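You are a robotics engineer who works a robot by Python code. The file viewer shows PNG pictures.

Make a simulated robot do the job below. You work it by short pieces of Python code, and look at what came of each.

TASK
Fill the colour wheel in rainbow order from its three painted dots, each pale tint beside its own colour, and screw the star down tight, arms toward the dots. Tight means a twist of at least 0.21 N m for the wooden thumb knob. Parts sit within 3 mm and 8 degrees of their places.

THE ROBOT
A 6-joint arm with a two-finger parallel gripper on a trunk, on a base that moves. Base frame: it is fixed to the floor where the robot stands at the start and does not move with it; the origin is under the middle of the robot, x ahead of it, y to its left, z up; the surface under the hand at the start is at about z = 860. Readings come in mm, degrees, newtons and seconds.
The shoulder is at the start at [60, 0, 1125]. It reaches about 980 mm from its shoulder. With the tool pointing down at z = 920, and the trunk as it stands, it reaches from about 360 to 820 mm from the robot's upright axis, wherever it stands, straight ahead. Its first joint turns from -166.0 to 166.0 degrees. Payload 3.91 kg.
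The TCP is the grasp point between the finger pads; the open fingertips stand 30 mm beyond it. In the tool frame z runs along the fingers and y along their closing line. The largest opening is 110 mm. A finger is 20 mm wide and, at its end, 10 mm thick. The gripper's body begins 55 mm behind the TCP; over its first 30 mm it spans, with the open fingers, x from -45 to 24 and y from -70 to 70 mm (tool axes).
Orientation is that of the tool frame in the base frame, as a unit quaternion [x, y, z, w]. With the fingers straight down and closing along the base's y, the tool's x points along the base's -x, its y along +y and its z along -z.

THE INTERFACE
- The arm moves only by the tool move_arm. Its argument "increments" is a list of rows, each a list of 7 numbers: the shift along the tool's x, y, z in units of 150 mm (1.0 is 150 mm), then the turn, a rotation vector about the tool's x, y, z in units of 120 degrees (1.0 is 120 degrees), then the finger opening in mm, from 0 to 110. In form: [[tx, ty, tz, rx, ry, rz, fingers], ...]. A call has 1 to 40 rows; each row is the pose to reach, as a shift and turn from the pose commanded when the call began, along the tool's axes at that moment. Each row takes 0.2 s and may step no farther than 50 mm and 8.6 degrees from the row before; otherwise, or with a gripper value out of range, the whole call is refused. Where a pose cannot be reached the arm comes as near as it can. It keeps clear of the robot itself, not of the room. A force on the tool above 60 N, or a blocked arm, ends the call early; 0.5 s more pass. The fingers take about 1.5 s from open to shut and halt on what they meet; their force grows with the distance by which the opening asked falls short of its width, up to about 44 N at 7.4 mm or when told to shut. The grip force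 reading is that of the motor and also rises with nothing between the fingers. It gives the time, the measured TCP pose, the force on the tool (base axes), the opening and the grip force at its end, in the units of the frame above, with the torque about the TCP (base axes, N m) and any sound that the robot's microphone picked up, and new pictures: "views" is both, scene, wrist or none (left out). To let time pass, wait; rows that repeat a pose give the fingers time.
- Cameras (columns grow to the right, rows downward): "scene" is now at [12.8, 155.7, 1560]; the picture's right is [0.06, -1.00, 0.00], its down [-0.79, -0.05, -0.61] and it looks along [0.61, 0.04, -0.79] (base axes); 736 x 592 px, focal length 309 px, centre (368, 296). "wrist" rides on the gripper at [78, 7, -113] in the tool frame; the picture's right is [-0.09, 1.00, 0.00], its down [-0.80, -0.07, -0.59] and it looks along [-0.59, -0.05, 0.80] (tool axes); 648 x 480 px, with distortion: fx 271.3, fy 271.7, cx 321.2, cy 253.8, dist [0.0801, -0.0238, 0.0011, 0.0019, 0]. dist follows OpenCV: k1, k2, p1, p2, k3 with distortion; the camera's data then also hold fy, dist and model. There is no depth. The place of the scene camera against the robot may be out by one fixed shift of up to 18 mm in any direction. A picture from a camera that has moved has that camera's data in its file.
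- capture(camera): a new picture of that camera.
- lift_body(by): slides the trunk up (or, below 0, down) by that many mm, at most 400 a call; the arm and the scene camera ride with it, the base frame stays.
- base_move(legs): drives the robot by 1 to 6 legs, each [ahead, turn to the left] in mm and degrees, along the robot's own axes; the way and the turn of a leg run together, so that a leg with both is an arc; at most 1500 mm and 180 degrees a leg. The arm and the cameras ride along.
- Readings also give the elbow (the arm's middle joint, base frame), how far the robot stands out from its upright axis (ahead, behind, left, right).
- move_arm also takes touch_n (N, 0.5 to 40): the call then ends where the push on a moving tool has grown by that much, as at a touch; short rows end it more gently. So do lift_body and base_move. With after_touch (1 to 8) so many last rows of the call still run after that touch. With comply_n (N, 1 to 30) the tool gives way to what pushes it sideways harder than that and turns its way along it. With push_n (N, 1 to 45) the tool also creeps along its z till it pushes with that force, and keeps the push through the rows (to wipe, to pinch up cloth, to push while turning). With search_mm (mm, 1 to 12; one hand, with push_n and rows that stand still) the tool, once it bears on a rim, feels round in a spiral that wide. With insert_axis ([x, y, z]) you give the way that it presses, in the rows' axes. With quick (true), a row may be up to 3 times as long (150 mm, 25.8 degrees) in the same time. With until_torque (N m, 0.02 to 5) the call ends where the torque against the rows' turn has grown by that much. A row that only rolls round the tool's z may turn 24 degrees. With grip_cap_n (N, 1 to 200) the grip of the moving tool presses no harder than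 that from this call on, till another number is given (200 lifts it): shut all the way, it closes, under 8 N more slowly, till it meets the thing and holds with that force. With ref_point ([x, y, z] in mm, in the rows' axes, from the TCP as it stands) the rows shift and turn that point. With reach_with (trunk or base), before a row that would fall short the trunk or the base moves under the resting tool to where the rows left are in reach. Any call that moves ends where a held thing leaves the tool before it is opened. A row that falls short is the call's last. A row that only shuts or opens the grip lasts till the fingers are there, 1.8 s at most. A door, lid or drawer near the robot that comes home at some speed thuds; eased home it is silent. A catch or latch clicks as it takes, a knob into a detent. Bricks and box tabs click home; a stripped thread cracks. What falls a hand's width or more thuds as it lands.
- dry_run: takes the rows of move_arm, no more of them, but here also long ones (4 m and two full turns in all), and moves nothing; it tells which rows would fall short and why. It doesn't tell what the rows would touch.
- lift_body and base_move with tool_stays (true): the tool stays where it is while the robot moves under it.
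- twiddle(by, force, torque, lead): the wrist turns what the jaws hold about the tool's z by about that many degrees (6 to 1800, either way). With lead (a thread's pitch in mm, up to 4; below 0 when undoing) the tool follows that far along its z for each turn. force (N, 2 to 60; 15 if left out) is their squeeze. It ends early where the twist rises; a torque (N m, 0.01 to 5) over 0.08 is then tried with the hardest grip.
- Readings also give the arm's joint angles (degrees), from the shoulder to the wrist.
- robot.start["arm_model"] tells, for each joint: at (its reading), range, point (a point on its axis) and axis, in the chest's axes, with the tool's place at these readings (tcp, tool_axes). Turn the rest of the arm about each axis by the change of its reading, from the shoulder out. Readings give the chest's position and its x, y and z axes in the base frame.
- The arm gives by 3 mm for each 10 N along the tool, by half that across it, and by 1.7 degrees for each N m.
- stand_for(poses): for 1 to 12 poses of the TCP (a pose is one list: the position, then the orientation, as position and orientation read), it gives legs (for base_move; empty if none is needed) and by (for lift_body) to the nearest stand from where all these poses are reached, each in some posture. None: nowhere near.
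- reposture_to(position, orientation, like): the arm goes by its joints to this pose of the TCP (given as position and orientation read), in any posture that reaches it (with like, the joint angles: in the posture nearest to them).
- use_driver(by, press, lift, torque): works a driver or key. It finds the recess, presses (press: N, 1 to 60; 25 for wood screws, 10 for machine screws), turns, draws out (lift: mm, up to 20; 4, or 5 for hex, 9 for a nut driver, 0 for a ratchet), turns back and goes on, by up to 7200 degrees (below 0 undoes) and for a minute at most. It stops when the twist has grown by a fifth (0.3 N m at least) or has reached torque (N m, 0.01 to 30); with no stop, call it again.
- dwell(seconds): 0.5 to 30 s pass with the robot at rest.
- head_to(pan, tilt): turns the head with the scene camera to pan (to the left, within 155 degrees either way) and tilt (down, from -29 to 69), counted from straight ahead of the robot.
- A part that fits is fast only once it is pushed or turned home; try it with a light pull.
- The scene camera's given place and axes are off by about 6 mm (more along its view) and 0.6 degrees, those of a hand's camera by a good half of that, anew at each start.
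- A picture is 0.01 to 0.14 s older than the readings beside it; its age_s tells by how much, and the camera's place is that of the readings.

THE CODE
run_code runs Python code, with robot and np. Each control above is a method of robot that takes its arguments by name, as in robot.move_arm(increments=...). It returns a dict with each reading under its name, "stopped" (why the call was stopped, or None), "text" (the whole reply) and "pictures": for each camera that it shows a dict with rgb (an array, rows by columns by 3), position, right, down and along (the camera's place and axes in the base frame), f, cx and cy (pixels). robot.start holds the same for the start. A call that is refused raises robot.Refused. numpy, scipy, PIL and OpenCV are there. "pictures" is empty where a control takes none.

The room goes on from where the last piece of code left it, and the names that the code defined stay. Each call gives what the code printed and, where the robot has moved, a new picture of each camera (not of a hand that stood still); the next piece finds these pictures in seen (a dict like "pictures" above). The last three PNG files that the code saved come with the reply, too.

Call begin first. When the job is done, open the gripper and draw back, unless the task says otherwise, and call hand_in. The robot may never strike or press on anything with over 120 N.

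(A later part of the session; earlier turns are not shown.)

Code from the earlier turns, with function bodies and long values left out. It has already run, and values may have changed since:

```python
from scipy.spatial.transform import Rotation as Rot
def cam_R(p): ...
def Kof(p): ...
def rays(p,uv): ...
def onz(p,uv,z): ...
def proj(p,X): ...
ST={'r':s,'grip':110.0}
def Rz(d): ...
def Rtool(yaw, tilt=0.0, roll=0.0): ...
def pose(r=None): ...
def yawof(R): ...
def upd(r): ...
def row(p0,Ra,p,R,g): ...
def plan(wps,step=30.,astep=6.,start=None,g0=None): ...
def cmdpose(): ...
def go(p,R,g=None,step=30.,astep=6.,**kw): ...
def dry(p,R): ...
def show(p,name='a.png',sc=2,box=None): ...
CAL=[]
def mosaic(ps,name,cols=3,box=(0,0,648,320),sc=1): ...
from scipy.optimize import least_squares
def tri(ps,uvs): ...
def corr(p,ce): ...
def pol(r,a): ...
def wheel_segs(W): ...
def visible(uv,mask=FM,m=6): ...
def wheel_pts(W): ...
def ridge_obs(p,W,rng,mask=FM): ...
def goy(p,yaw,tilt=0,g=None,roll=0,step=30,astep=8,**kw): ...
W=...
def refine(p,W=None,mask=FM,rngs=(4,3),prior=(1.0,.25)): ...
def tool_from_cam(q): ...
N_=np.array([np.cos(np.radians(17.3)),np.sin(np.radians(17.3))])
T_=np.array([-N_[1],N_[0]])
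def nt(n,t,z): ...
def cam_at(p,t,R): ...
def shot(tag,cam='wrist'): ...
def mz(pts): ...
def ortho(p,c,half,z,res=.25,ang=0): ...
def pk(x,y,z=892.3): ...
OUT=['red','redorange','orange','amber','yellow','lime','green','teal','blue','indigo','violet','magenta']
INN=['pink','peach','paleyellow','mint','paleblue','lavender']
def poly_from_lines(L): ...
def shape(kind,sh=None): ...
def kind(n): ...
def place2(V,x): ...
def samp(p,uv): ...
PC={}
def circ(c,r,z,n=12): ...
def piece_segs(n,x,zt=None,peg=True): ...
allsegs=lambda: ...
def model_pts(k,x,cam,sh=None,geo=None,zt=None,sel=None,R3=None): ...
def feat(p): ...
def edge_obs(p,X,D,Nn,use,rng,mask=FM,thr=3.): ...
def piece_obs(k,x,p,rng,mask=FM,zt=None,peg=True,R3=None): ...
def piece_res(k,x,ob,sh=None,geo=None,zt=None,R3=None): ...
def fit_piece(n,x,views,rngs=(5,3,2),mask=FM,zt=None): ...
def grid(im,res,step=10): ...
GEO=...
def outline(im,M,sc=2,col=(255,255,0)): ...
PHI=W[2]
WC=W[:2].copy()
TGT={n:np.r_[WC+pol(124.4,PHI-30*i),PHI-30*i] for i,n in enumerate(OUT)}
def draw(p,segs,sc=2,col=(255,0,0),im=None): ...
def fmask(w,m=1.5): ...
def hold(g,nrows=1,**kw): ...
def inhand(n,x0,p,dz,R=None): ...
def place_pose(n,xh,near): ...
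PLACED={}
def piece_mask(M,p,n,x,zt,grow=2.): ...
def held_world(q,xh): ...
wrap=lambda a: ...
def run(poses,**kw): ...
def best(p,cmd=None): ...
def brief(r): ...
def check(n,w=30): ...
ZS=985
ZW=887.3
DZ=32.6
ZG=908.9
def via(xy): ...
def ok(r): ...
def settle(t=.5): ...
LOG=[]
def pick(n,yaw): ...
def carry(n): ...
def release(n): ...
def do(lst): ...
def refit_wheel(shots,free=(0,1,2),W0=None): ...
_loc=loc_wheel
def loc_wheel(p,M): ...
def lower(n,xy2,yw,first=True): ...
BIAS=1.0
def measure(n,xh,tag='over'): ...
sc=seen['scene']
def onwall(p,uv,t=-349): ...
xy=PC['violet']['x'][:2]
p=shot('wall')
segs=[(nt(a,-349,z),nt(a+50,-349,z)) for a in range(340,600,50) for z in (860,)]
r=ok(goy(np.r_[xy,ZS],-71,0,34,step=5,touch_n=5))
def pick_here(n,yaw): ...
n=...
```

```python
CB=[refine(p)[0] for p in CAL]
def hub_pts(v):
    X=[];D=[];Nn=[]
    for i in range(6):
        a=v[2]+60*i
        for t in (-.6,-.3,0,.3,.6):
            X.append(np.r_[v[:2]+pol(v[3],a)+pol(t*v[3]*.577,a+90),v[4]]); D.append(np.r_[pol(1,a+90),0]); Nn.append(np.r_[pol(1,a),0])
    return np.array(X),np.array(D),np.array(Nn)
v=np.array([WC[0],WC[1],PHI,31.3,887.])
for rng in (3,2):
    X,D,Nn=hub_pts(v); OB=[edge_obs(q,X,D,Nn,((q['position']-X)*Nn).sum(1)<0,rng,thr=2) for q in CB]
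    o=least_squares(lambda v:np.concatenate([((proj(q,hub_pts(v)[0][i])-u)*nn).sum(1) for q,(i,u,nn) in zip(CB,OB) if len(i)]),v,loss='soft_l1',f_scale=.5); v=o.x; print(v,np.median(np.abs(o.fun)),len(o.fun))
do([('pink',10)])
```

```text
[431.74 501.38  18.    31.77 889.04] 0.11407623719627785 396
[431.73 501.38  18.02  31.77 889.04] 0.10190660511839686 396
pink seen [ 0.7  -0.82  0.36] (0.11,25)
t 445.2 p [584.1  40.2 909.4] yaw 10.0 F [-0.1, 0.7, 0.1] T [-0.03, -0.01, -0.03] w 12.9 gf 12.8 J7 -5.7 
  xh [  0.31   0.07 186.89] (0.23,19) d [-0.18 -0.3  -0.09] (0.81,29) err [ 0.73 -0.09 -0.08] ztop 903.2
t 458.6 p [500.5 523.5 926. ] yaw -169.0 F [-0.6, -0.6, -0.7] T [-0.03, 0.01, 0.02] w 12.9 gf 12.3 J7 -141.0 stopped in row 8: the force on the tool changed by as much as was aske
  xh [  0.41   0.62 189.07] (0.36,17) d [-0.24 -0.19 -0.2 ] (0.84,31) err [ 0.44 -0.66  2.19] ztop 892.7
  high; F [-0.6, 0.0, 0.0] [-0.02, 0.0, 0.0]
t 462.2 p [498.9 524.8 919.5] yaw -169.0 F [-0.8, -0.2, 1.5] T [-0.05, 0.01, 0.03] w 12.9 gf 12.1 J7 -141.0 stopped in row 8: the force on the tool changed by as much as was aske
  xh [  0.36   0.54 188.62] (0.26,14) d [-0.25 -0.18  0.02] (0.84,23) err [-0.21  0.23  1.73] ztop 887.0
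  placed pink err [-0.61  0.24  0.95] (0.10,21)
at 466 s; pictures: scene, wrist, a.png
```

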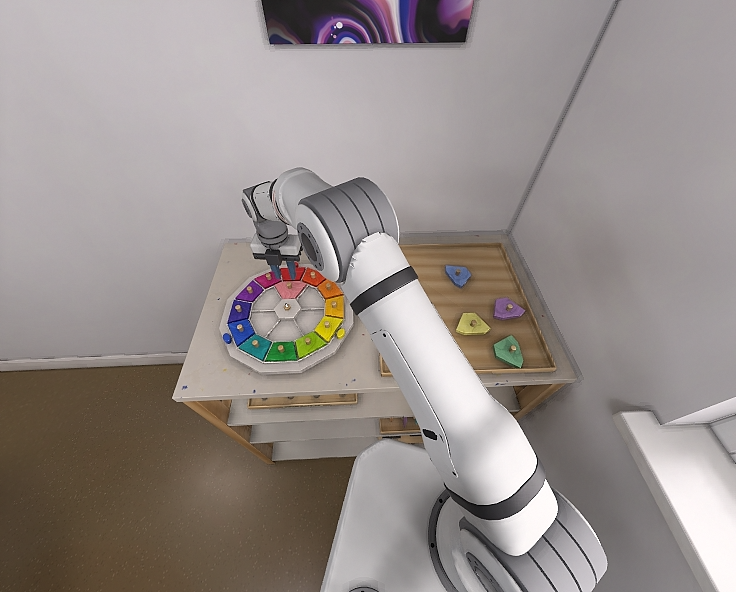

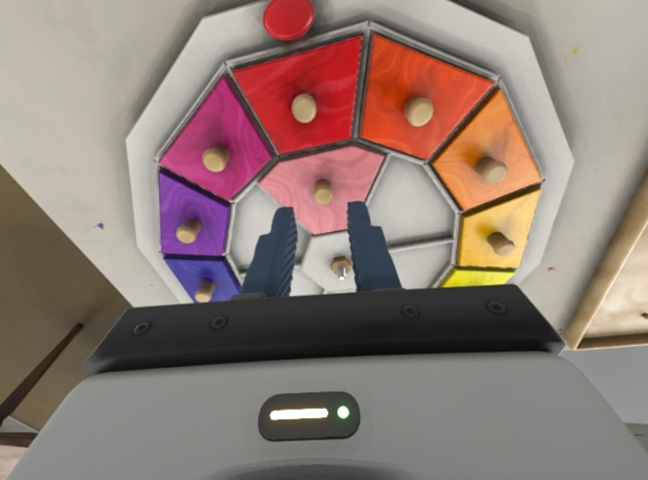

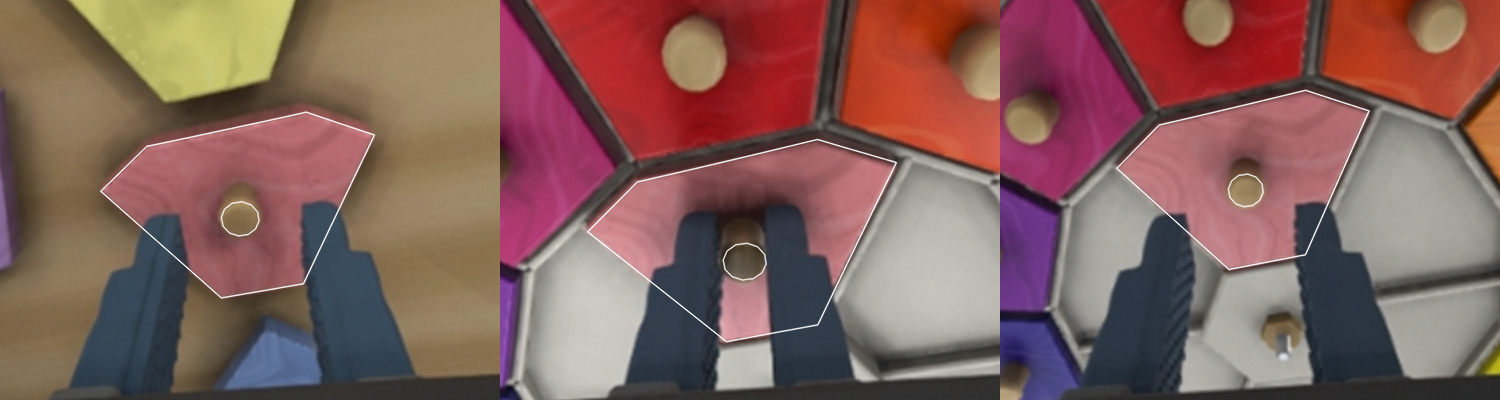

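```python
WC=np.array([431.55,501.3])
TGT.update({k:np.r_[WC+pol(72.2,PHI-60*i),PHI-60*i] for i,k in enumerate(INN)})
BIAS=.8
def loc_wheel(p,M):
    q,d,e,m=_loc(p,M); d=d*(.5 if e<.5 else .2)
    return cam_at(p,p['t']+d[:3],Rot.from_rotvec(d[3:],degrees=True).as_matrix()@p['Rt']),d,e,m
do([('peach',17),('paleyellow',17)])
```

```text
peach seen [-0.55 -0.73 -0.61] (0.27,23)
t 477.0 p [410.9 100.  909.1] yaw 17.1 F [0.8, 0.2, 0.1] T [0.0, -0.03, -0.04] w 13.1 gf 12.5 J7 -1.3 
  xh [ 0.29  0.11 10.14] (0.10,22) d [ 0.16  0.14 -0.01] (0.63,26) err [ 0.23  1.45 -0.02] ztop 903.3
  xh [ 0.23  0.2  10.02] (0.09,22) d [-0.07  0.51  0.03] (0.32,20) err [-0.04  0.47 -0.11] ztop 901.4
t 489.1 p [486.1 452.1 919.9] yaw -52.2 F [-0.2, 0.5, 0.7] T [-0.01, 0.02, 0.0] w 13.1 gf 12.1 J7 99.1 stopped in row 11: the force on the tool changed by as much as was ask
  xh [ 0.3   0.05 10.16] (0.10,16) d [0.12 0.12 0.01] (0.52,27) err [ 0.29 -0.47  0.02] ztop 887.5
  placed peach err [ 0.08 -1.7  -0.06] (0.16,27)
paleyellow seen [ 0.23 -0.8   0.11] (0.14,26)
t 503.6 p [515.4  18.8 909.4] yaw 17.0 F [-0.6, 0.8, 0.2] T [0.02, 0.0, -0.01] w 12.6 gf 12.7 J7 -14.6 
  xh [ -0.11  -0.01 179.95] (0.16,20) d [ 0.33  0.55 -0.37] (0.30,27) err [ 0.44 -0.43 -0.16] ztop 902.2
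t 515.4 p [417.6 429.  919.9] yaw 78.0 F [-0.1, -0.7, 1.3] T [0.02, -0.01, -0.03] w 12.6 gf 13.1 J7 -27.6 stopped in row 10: the force on the tool changed by as much as was ask
  xh [ -0.05  -0.07 179.83] (0.18,12) d [-0.07  0.68 -0.05] (0.48,20) err [ 0.43 -0.53 -0.07] ztop 887.3
  placed paleyellow err [ 0.88  0.72 -0.04] (0.19,19)
at 519 s; pictures: scene, wrist, a.png
```

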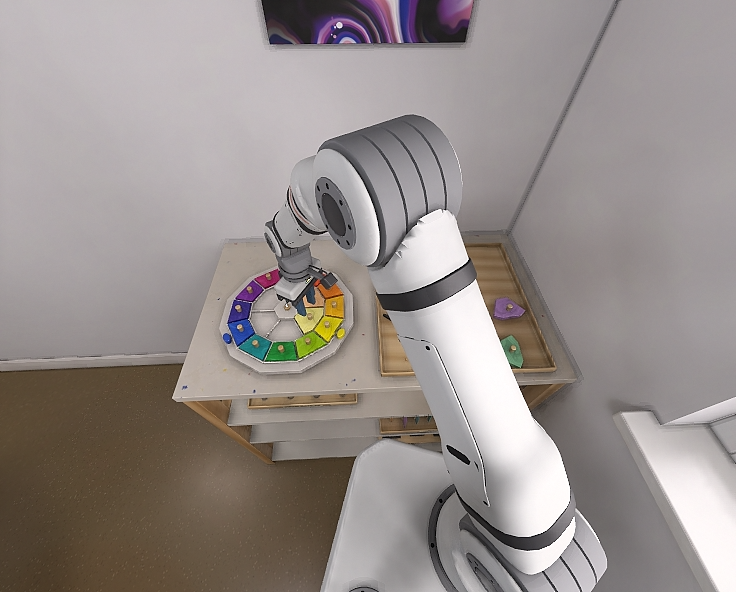

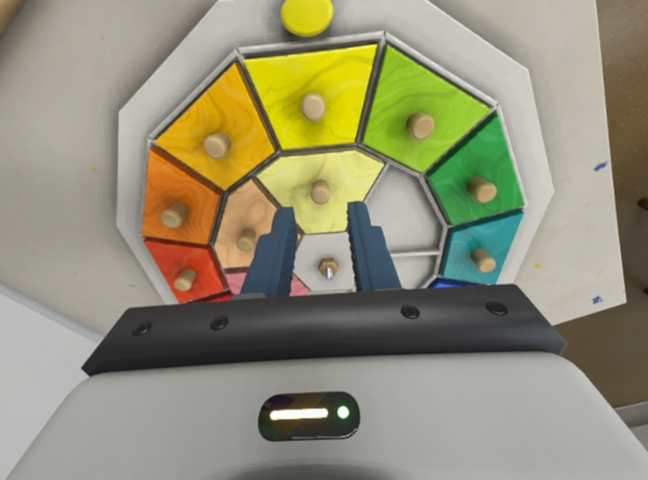

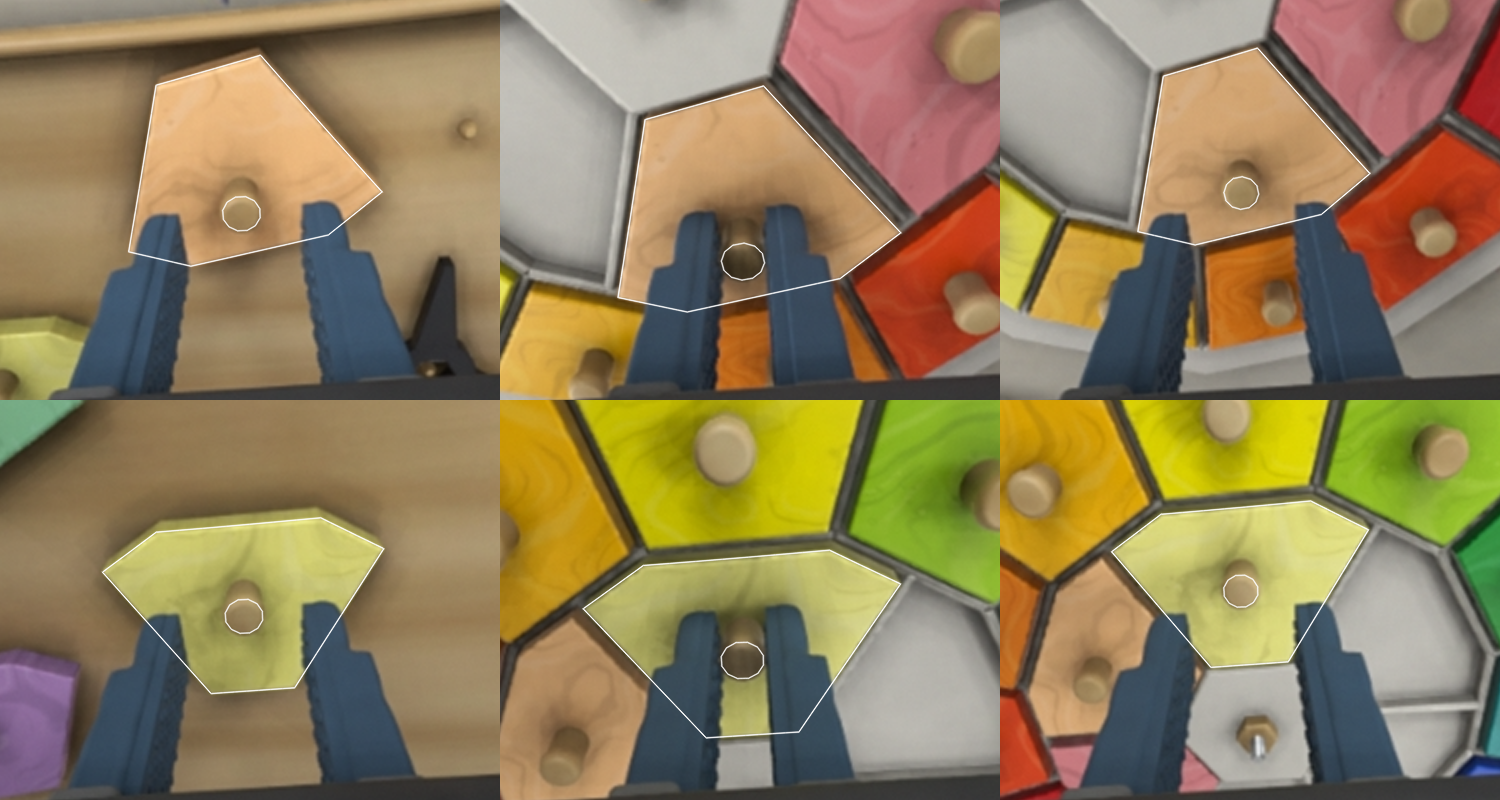

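```python
do([('mint',10),('paleblue',17),('lavender',28)])
```

```text
mint seen [-1.07 -0.05  0.39] (0.17,29)
t 529.2 p [462.6 -78.5 910.8] yaw 10.2 F [-0.8, 0.3, 1.2] T [-0.01, -0.01, -0.01] w 12.6 gf 12.9 J7 -20.6 
  xh [ -1.01   0.04 272.38] (0.18,18) d [ 0.12 -0.   -0.04] (1.58,25) err [ 0.19  1.91 -0.56] ztop 903.7
  xh [ -0.98  -0.01 272.53] (0.18,18) d [ 0.16 -0.01 -0.07] (1.33,23) err [0.6  0.57 0.02] ztop 901.9
t 541.8 p [363.9 477.  925.4] yaw -74.5 F [-0.6, 1.3, 0.8] T [-0.01, 0.02, -0.01] w 12.6 gf 13.0 J7 132.0 stopped in row 6: the force on the tool changed by as much as was aske
  xh [ -1.25   1.18 272.79] (0.42,16) d [0.05 0.02 0.02] (0.76,16) err [1.34 0.82 0.28] ztop 892.6
  high; F [0.2, 0.7, -0.2] [0.0, 0.0, 0.01]
t 545.0 p [363.4 477.4 925.2] yaw -74.5 F [-0.7, 1.4, 1.3] T [0.0, 0.0, -0.04] w 12.6 gf 13.1 J7 132.1 stopped in row 5: the force on the tool changed by as much as was aske
  xh [ -1.29   0.57 271.05] (0.30,12) d [ 0.19 -0.01 -0.01] (0.56,19) err [-0.41 -0.15 -1.48] ztop 892.7
  high; F [1.4, 1.6, 0.4] [0.06, -0.04, 0.01]
t 548.2 p [363.1 477.  925.5] yaw -74.6 F [-0.6, -0.4, -0.1] T [0.05, 0.01, -0.01] w 12.6 gf 13.2 J7 132.1 stopped in row 5: the force on the tool changed by as much as was aske
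  xh [ -1.4    0.69 271.13] (0.39,15) d [ 0.15 -0.03 -0.03] (0.93,18) err [-0.15  0.69 -1.41] ztop 892.9
  high; F [0.2, 0.9, 0.0] [0.04, 0.04, -0.02]
t 551.4 p [362.9 477.8 924.9] yaw -74.6 F [-0.9, 0.9, 0.4] T [-0.01, -0.01, -0.01] w 12.6 gf 12.9 J7 132.0 stopped in row 5: the force on the tool changed by as much as was aske
  xh [ -1.39   0.66 271.26] (0.44,13) d [ 0.17 -0.02 -0.03] (0.95,23) err [-0.1   0.51 -1.29] ztop 892.5
  high; F [-1.2, 1.7, 0.5] [0.06, 0.0, 0.02]
Traceback (most recent call last):
  File "code35", line 2, in <module>
    do([('mint',10),('paleblue',17),('lavender',28)])
    ~~^^^^^^^^^^^^^^^^^^^^^^^^^^^^^^^^^^^^^^^^^^^^^^^
  File "code23", line 51, in do
    pick(n,yaw); a=carry(n); lower(n,*a); release(n)
                             ~~~~~^^^^^^
  File "code29", line 14, in lower
    if q['t'][2]>922.2: raise RuntimeError('high %.1f'%q['t'][2])
                        ^^^^^^^^^^^^^^^^^^^^^^^^^^^^^^^^^^^^^^^^^
RuntimeError: high 925.1
at 553 s; pictures: scene, wrist, a.png
```

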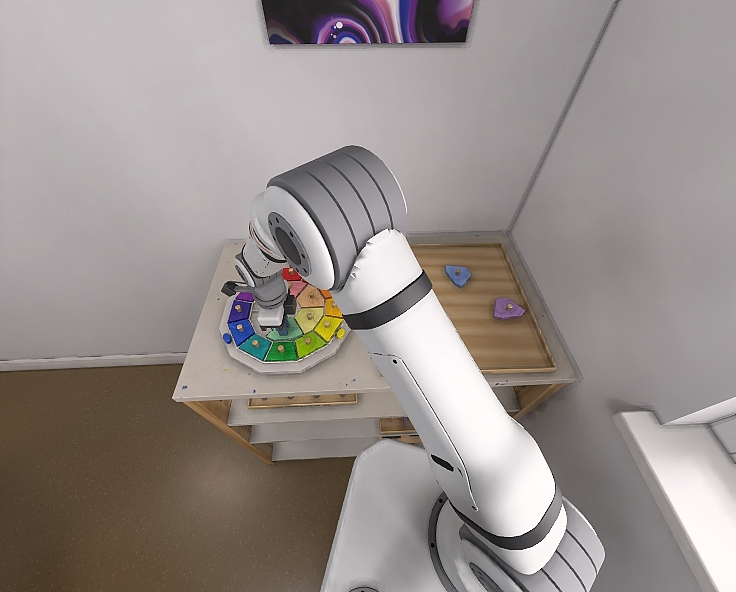

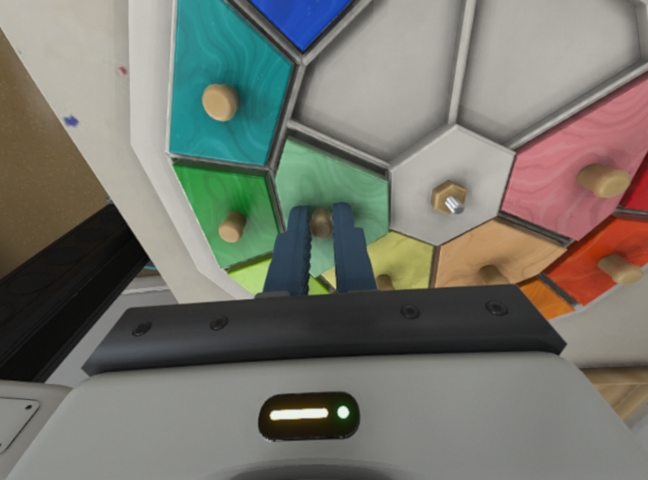

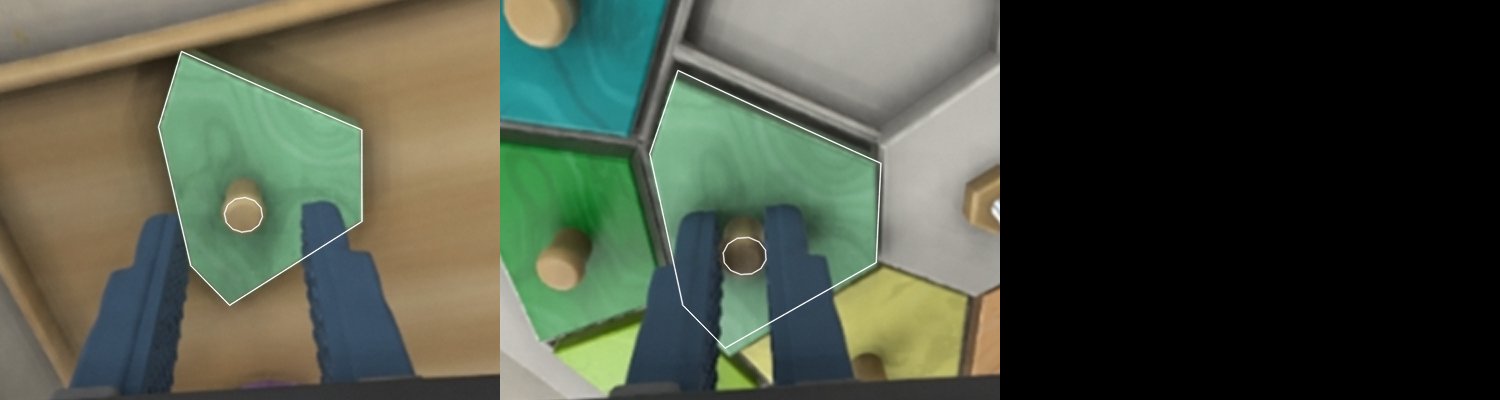

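```python
n='mint'
p1=shot('stuck')
c=cmdpose()[0]; print(c,TGT[n])
ok(goy(np.r_[c[:2],934],ST['yaw'],0,0,step=3)); r=settle(1); brief(r)
err,xh2,q,xw,zt=measure(n,ST['xh'])
im=draw(q,wheel_segs(W),6); draw(q,piece_segs(n,xw,zt),6,(255,255,255),im)
b=draw(p1,wheel_segs(W),6); draw(p1,piece_segs(n,TGT[n],893),6,(255,255,255),b)
show(np.hstack([b[600:1800,1450:2550],im[600:1800,1450:2550]]),'a.png',.85)
```

```text
[361.63 477.24 927.  ] [ 362.86  479.06 -162.06]
t 554.8 p [362.3 477.1 934.2] yaw -74.6 F [-0.5, -0.3, -0.5] T [-0.02, 0.02, -0.02] w 12.6 gf 13.0 J7 132.1 
  xh [ -0.41   0.23 271.82] (0.48,16) d [ 0.14 -0.05 -0.05] (1.18,24) err [-0.43 -0.51 -0.69] ztop 901.7
at 555 s; pictures: scene, wrist, a.png
```

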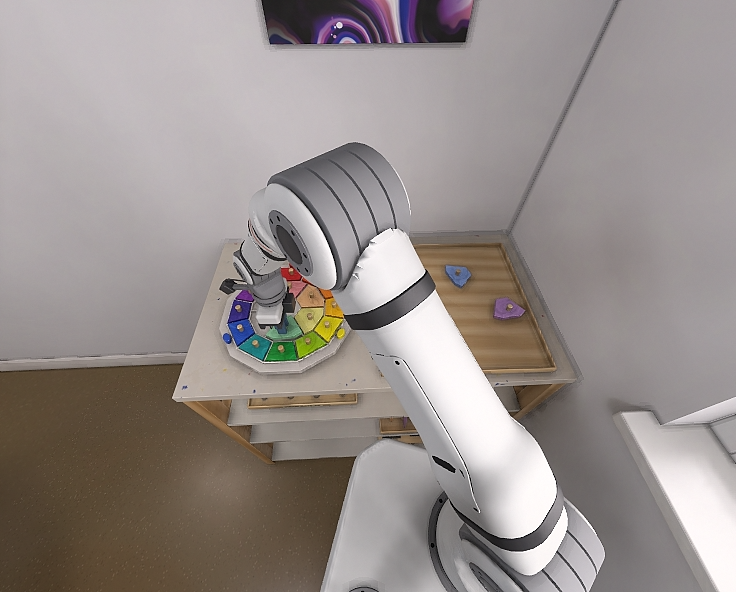

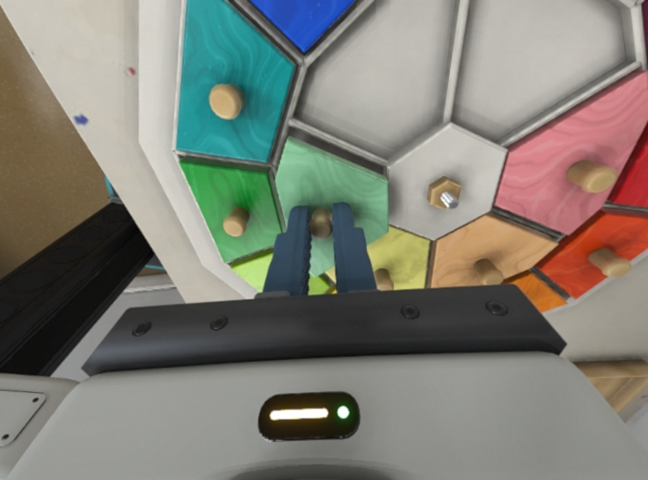

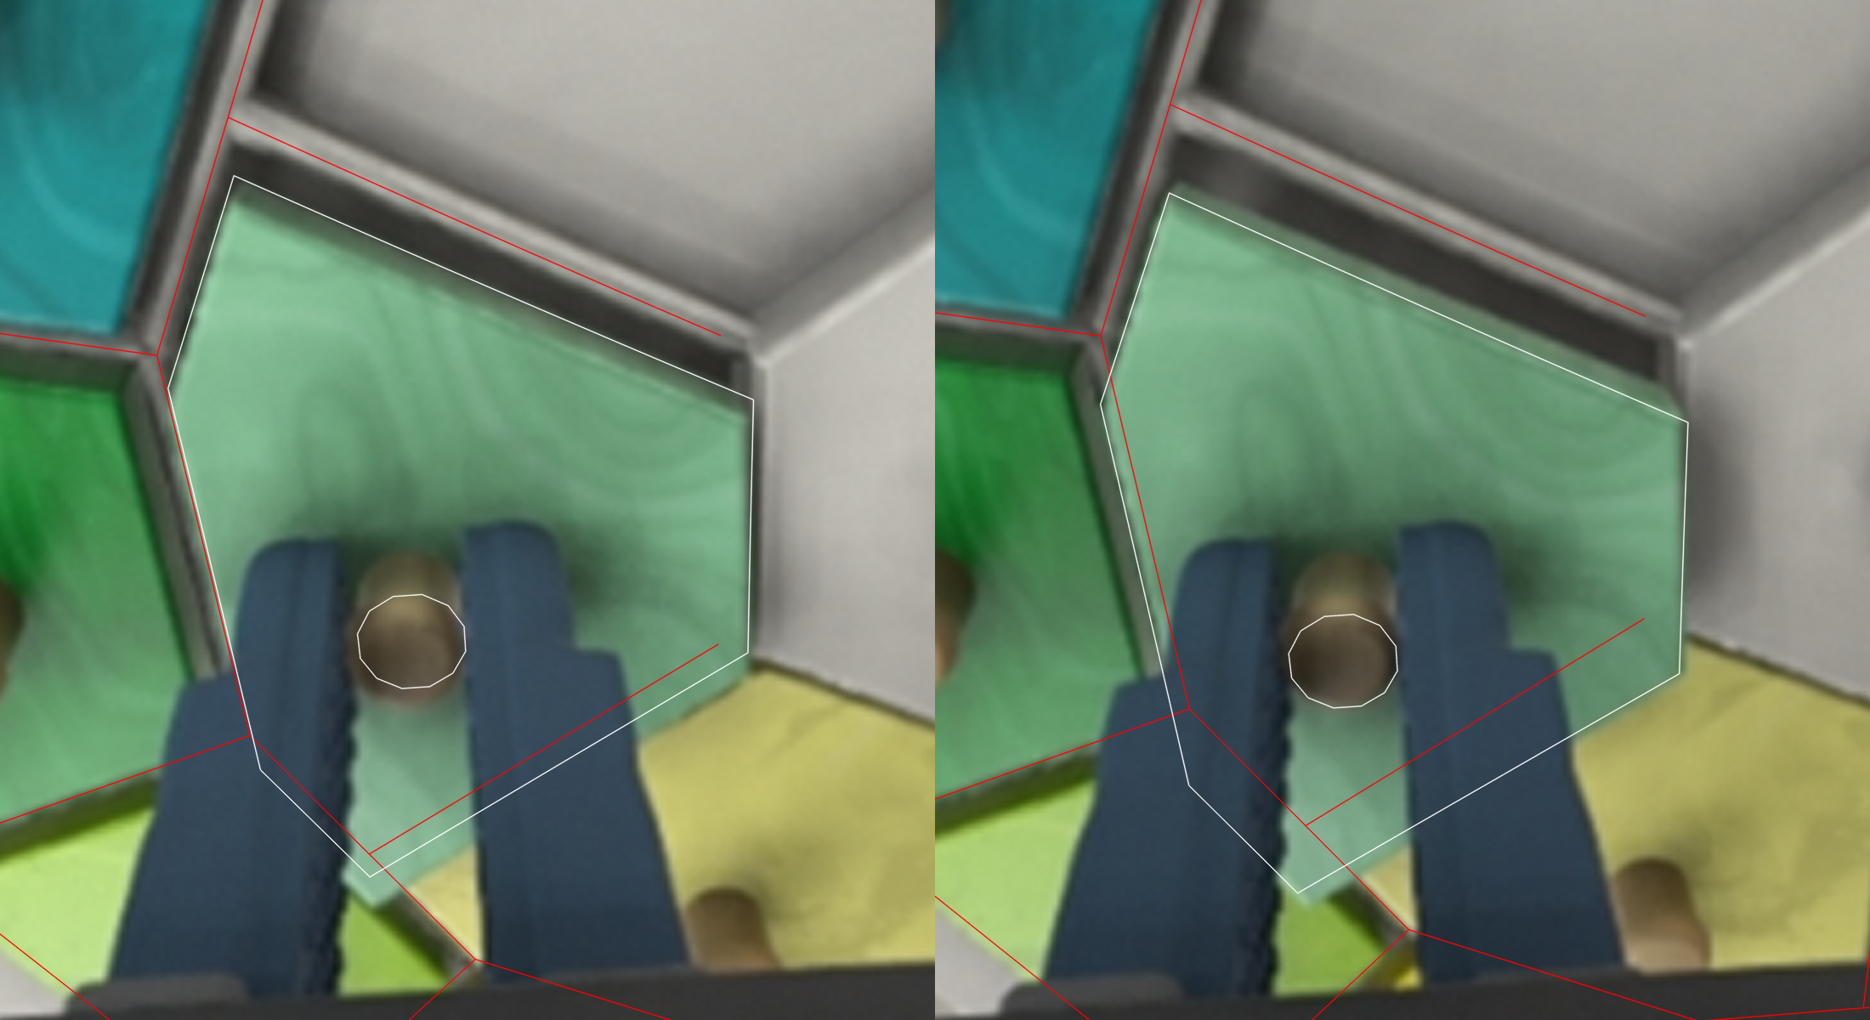

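```python
LOG.clear()
c=cmdpose()[0]; xy2=c[:2]+[0.1,2.0]; yw=ST['yaw']+.3; BIAS=0.
try:
    lower(n,xy2,yw); release(n)
finally: mosaic(LOG,'a.png',3,(0,0,500,400))
```

```text
t 558.2 p [362.9 479.  921.2] yaw -74.2 F [-0.8, -0.1, 1.2] T [0.03, 0.0, 0.0] w 12.6 gf 13.4 J7 131.7 stopped in row 11: the force on the tool changed by as much as was ask
  xh [ -0.83   0.64 272.88] (0.28,19) d [ 0.1   0.28 -0.2 ] (0.63,20) err [0.17 1.19 0.78] ztop 888.5
  placed mint err [-0.3   0.21 -0.34] (0.19,29)
at 562 s; pictures: scene, wrist, a.png
```

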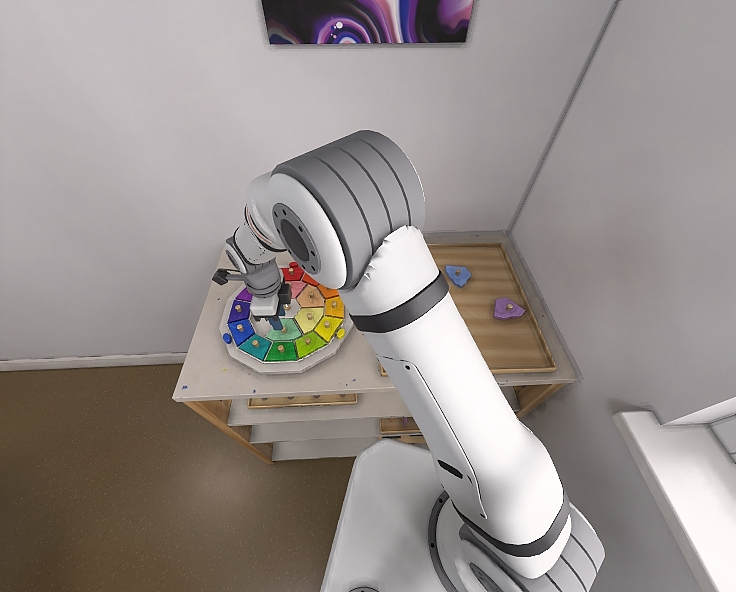

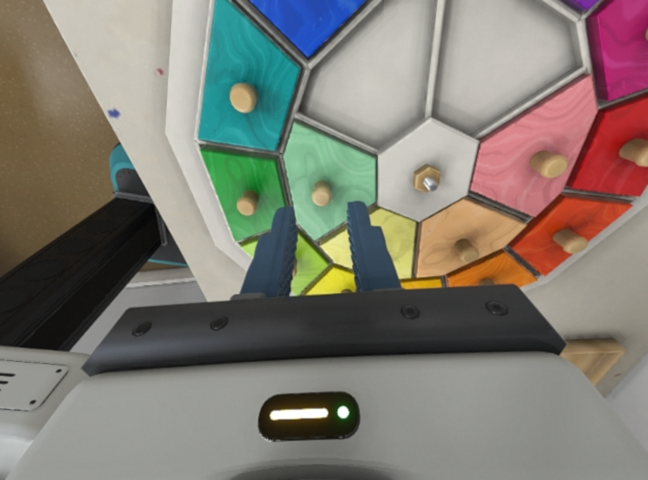

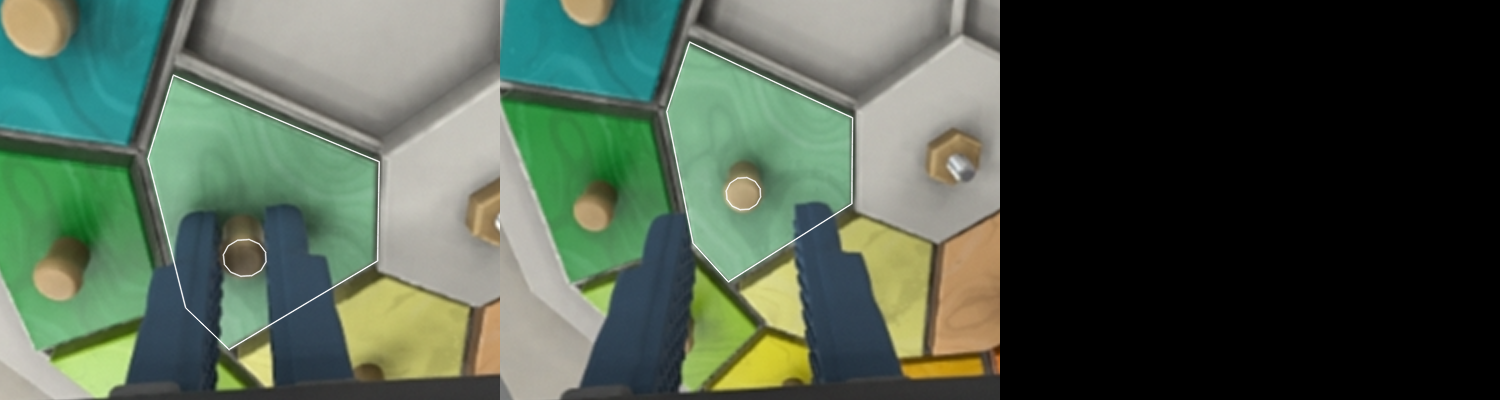

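```python
BIAS=.3
do([('paleblue',17),('lavender',28)])
```

```text
paleblue seen [-0.54 -0.49  0.19] (0.16,27)
t 572.3 p [685.1  71.1 908.9] yaw 17.0 F [0.8, -0.6, 0.0] T [0.0, -0.01, -0.03] w 12.8 gf 13.4 J7 -10.6 
  xh [ -0.53   0.09 110.24] (0.11,20) d [ 0.02  0.01 -0.08] (0.18,8) err [-0.41 -0.07 -0.22] ztop 902.8
t 585.0 p [378.9 549.7 921.4] yaw 27.7 F [-1.1, -0.1, 2.0] T [-0.03, 0.02, 0.03] w 12.8 gf 13.2 J7 32.2 stopped in row 11: the force on the tool changed by as much as was ask
  xh [ -0.38   0.25 110.21] (0.30,19) d [-0.02 -0.08 -0.06] (0.57,10) err [-0.05  0.03 -0.  ] ztop 888.6
  placed paleblue err [ 0.   -0.36  1.25] (0.23,28)
lavender seen [-0.04 -0.45 -0.2 ] (0.11,24)
t 599.7 p [592.2 -72.5 907.9] yaw 28.0 F [1.1, 0.8, 0.0] T [0.02, 0.0, 0.03] w 12.5 gf 13.2 J7 -35.7 
  xh [ -0.19   0.11 177.83] (0.19,19) d [-0.47 -0.42 -0.03] (0.31,18) err [-0.4   1.09 -0.2 ] ztop 902.9
  xh [ -0.15  -0.18 177.14] (0.23,14) d [-0.71 -0.4  -0.03] (0.29,17) err [ 0.23  0.07 -0.49] ztop 901.2
t 613.5 p [446.1 571.8 919.8] yaw -99.2 F [-0.3, -0.3, 0.1] T [0.04, -0.04, 0.0] w 12.5 gf 12.9 J7 155.1 stopped in row 11: the force on the tool changed by as much as was ask
  xh [ -0.09   0.11 178.48] (0.15,14) d [-0.3  -0.15 -0.08] (0.40,11) err [-0.29  0.15  1.29] ztop 887.0
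  placed lavender err [-0.69 -0.67  0.54] (0.13,20)
at 617 s; pictures: scene, wrist, a.png
```

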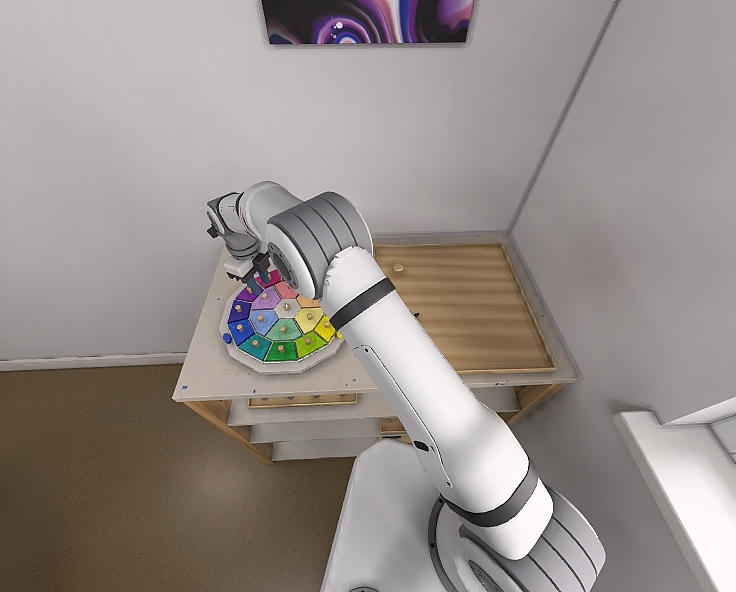

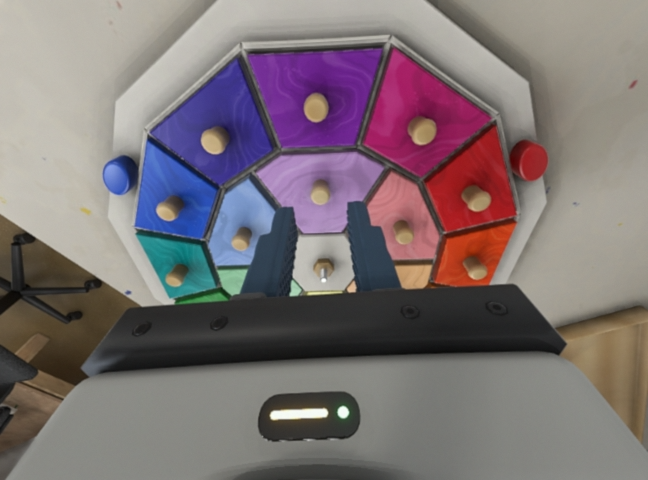

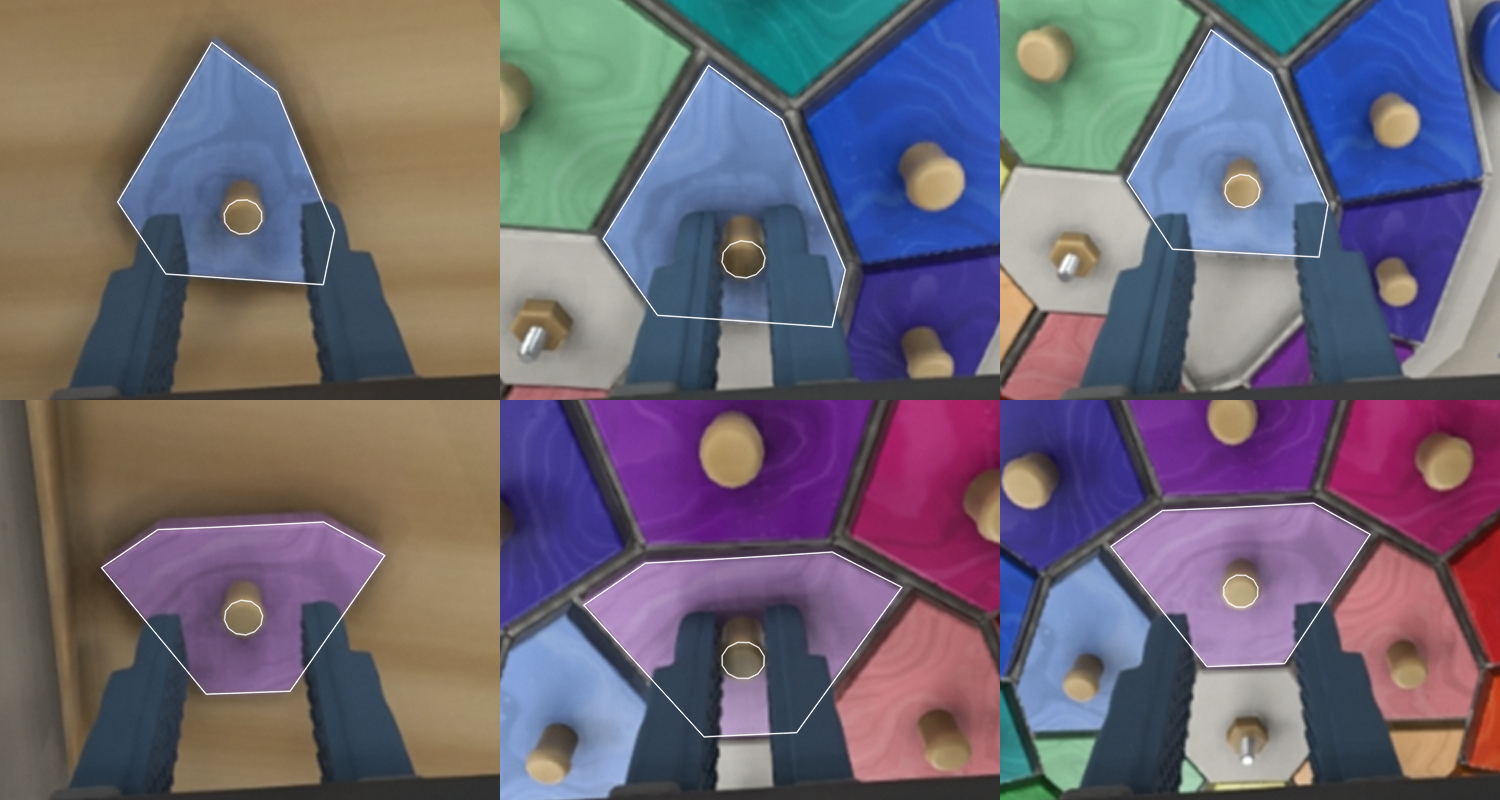

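```python
VW=[]
ok(goy(np.r_[cmdpose()[0][:2],ZS],ST['yaw'],0,110))
for (yaw,tilt,z,f) in [(-90,10,1020,0),(-20,10,1020,0),(50,10,1020,0),(120,10,1020,0),(190,10,1020,0)]:
    ok(goy(np.r_[WC+pol(f,yaw),z],yaw,tilt,110)); settle(); VW.append(shot('ver'))
PV=[]
for (yaw,tilt,z,f) in [(170,0,945,25),(100,0,945,0),(30,0,945,25),(-40,0,945,0)]:
    ok(goy(np.r_[WC+pol(f,yaw),960],yaw,tilt,110)); ok(goy(np.r_[WC+pol(f,yaw),z],yaw,tilt,110)); settle(); PV.append(shot('post'))
ok(goy(np.r_[WC,ZS],-40,0,110))
def fit6(n,views):
    k=kind(n); v=np.r_[PLACED[n],ZW,0,0]
    R3=lambda v:Rot.from_rotvec([v[4],v[5],0],degrees=True).as_matrix()
    for rng in (2.5,2):
        obs=[]
        for p in views:
            X,D,Nn,sel=model_pts(k,v[:3],p['position'],zt=v[3],R3=R3(v))
            c=(X-p['position'])@cam_R(p)
            if c[:,2].min()<30 or (np.linalg.norm(c[:,:2],axis=1)/c[:,2]).max()>1.6: continue
            i,u,nn=edge_obs(p,X,D,Nn,(sel==0)|(sel==2),rng)
            if len(i)>4: obs.append((p,sel,i,u,nn,np.ones(len(i))))
        o=least_squares(lambda v:np.concatenate([piece_res(k,v[:3],ob,zt=v[3],R3=R3(v)) for ob in obs]),v,loss='soft_l1',f_scale=.4); v=o.x
    return v,np.median(np.abs(o.fun)),len(o.fun)
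for n in OUT+INN:
    v,e,m=fit6(n,VW+PV); print('%-10s'%n,'dxy',v[:2]-TGT[n][:2],'dth %.1f z %.1f tilt'%(wrap(v[2]-TGT[n][2]),v[3]),v[4:],'%.2f'%e,m)
mosaic(VW[:4],'a.png',2,sc=1.5)
ims=[]
for p in PV:
    u=proj(p,np.r_[WC,895])[0].astype(int); ims.append(p['rgb'][u[1]-35:u[1]+35,u[0]-35:u[0]+35])
mosaic(ims,'b.png',4,(0,0,70,70),7)
```

```text
red        dxy [-0.19  0.18] dth -0.4 z 888.9 tilt [-0.7   0.34] 0.31 71
redorange  dxy [ 0.53 -0.75] dth 0.1 z 889.1 tilt [0.11 0.5 ] 0.40 61
orange     dxy [ 0.73 -0.26] dth -0.2 z 889.6 tilt [-0.44  0.39] 0.16 87
amber      dxy [0.12 0.43] dth -0.0 z 889.9 tilt [0.17 0.5 ] 0.20 85
yellow     dxy [0.64 0.16] dth 0.3 z 888.8 tilt [-0.14  0.03] 0.17 68
lime       dxy [ 0.45 -0.45] dth -0.4 z 889.0 tilt [0.04 0.33] 0.26 95
green      dxy [-0.17 -0.85] dth -0.2 z 889.3 tilt [ 0.33 -0.27] 0.20 89
teal       dxy [-1.01 -0.19] dth 0.1 z 887.9 tilt [-0.08 -0.11] 0.17 63
blue       dxy [1.21 0.04] dth -0.3 z 889.8 tilt [-0.05  0.11] 0.23 83
indigo     dxy [-0.7   0.24] dth -0.6 z 888.6 tilt [0.34 0.22] 0.36 71
violet     dxy [-0.44 -1.11] dth -0.3 z 888.9 tilt [0.15 0.09] 0.33 105
magenta    dxy [0.01 0.12] dth -0.4 z 889.1 tilt [-0.62  0.46] 0.24 68
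pink       dxy [-0.32  0.27] dth 0.0 z 888.6 tilt [ 0.44 -1.33] 0.29 192
peach      dxy [-0.3  -0.96] dth 0.3 z 887.9 tilt [ 0.5 -0.2] 0.35 171
paleyellow dxy [ 0.79 -0.17] dth -0.0 z 888.4 tilt [-0.83  0.38] 0.34 206
mint       dxy [-0.21  0.01] dth 0.1 z 888.5 tilt [-0.02  0.02] 0.32 204
paleblue   dxy [-0.48 -1.16] dth 0.3 z 888.6 tilt [0.15 0.35] 0.41 220
lavender   dxy [ 0.03 -0.44] dth 0.2 z 888.4 tilt [ 0.59 -0.08] 0.38 210
at 644 s; pictures: scene, wrist, a.png, b.png
```

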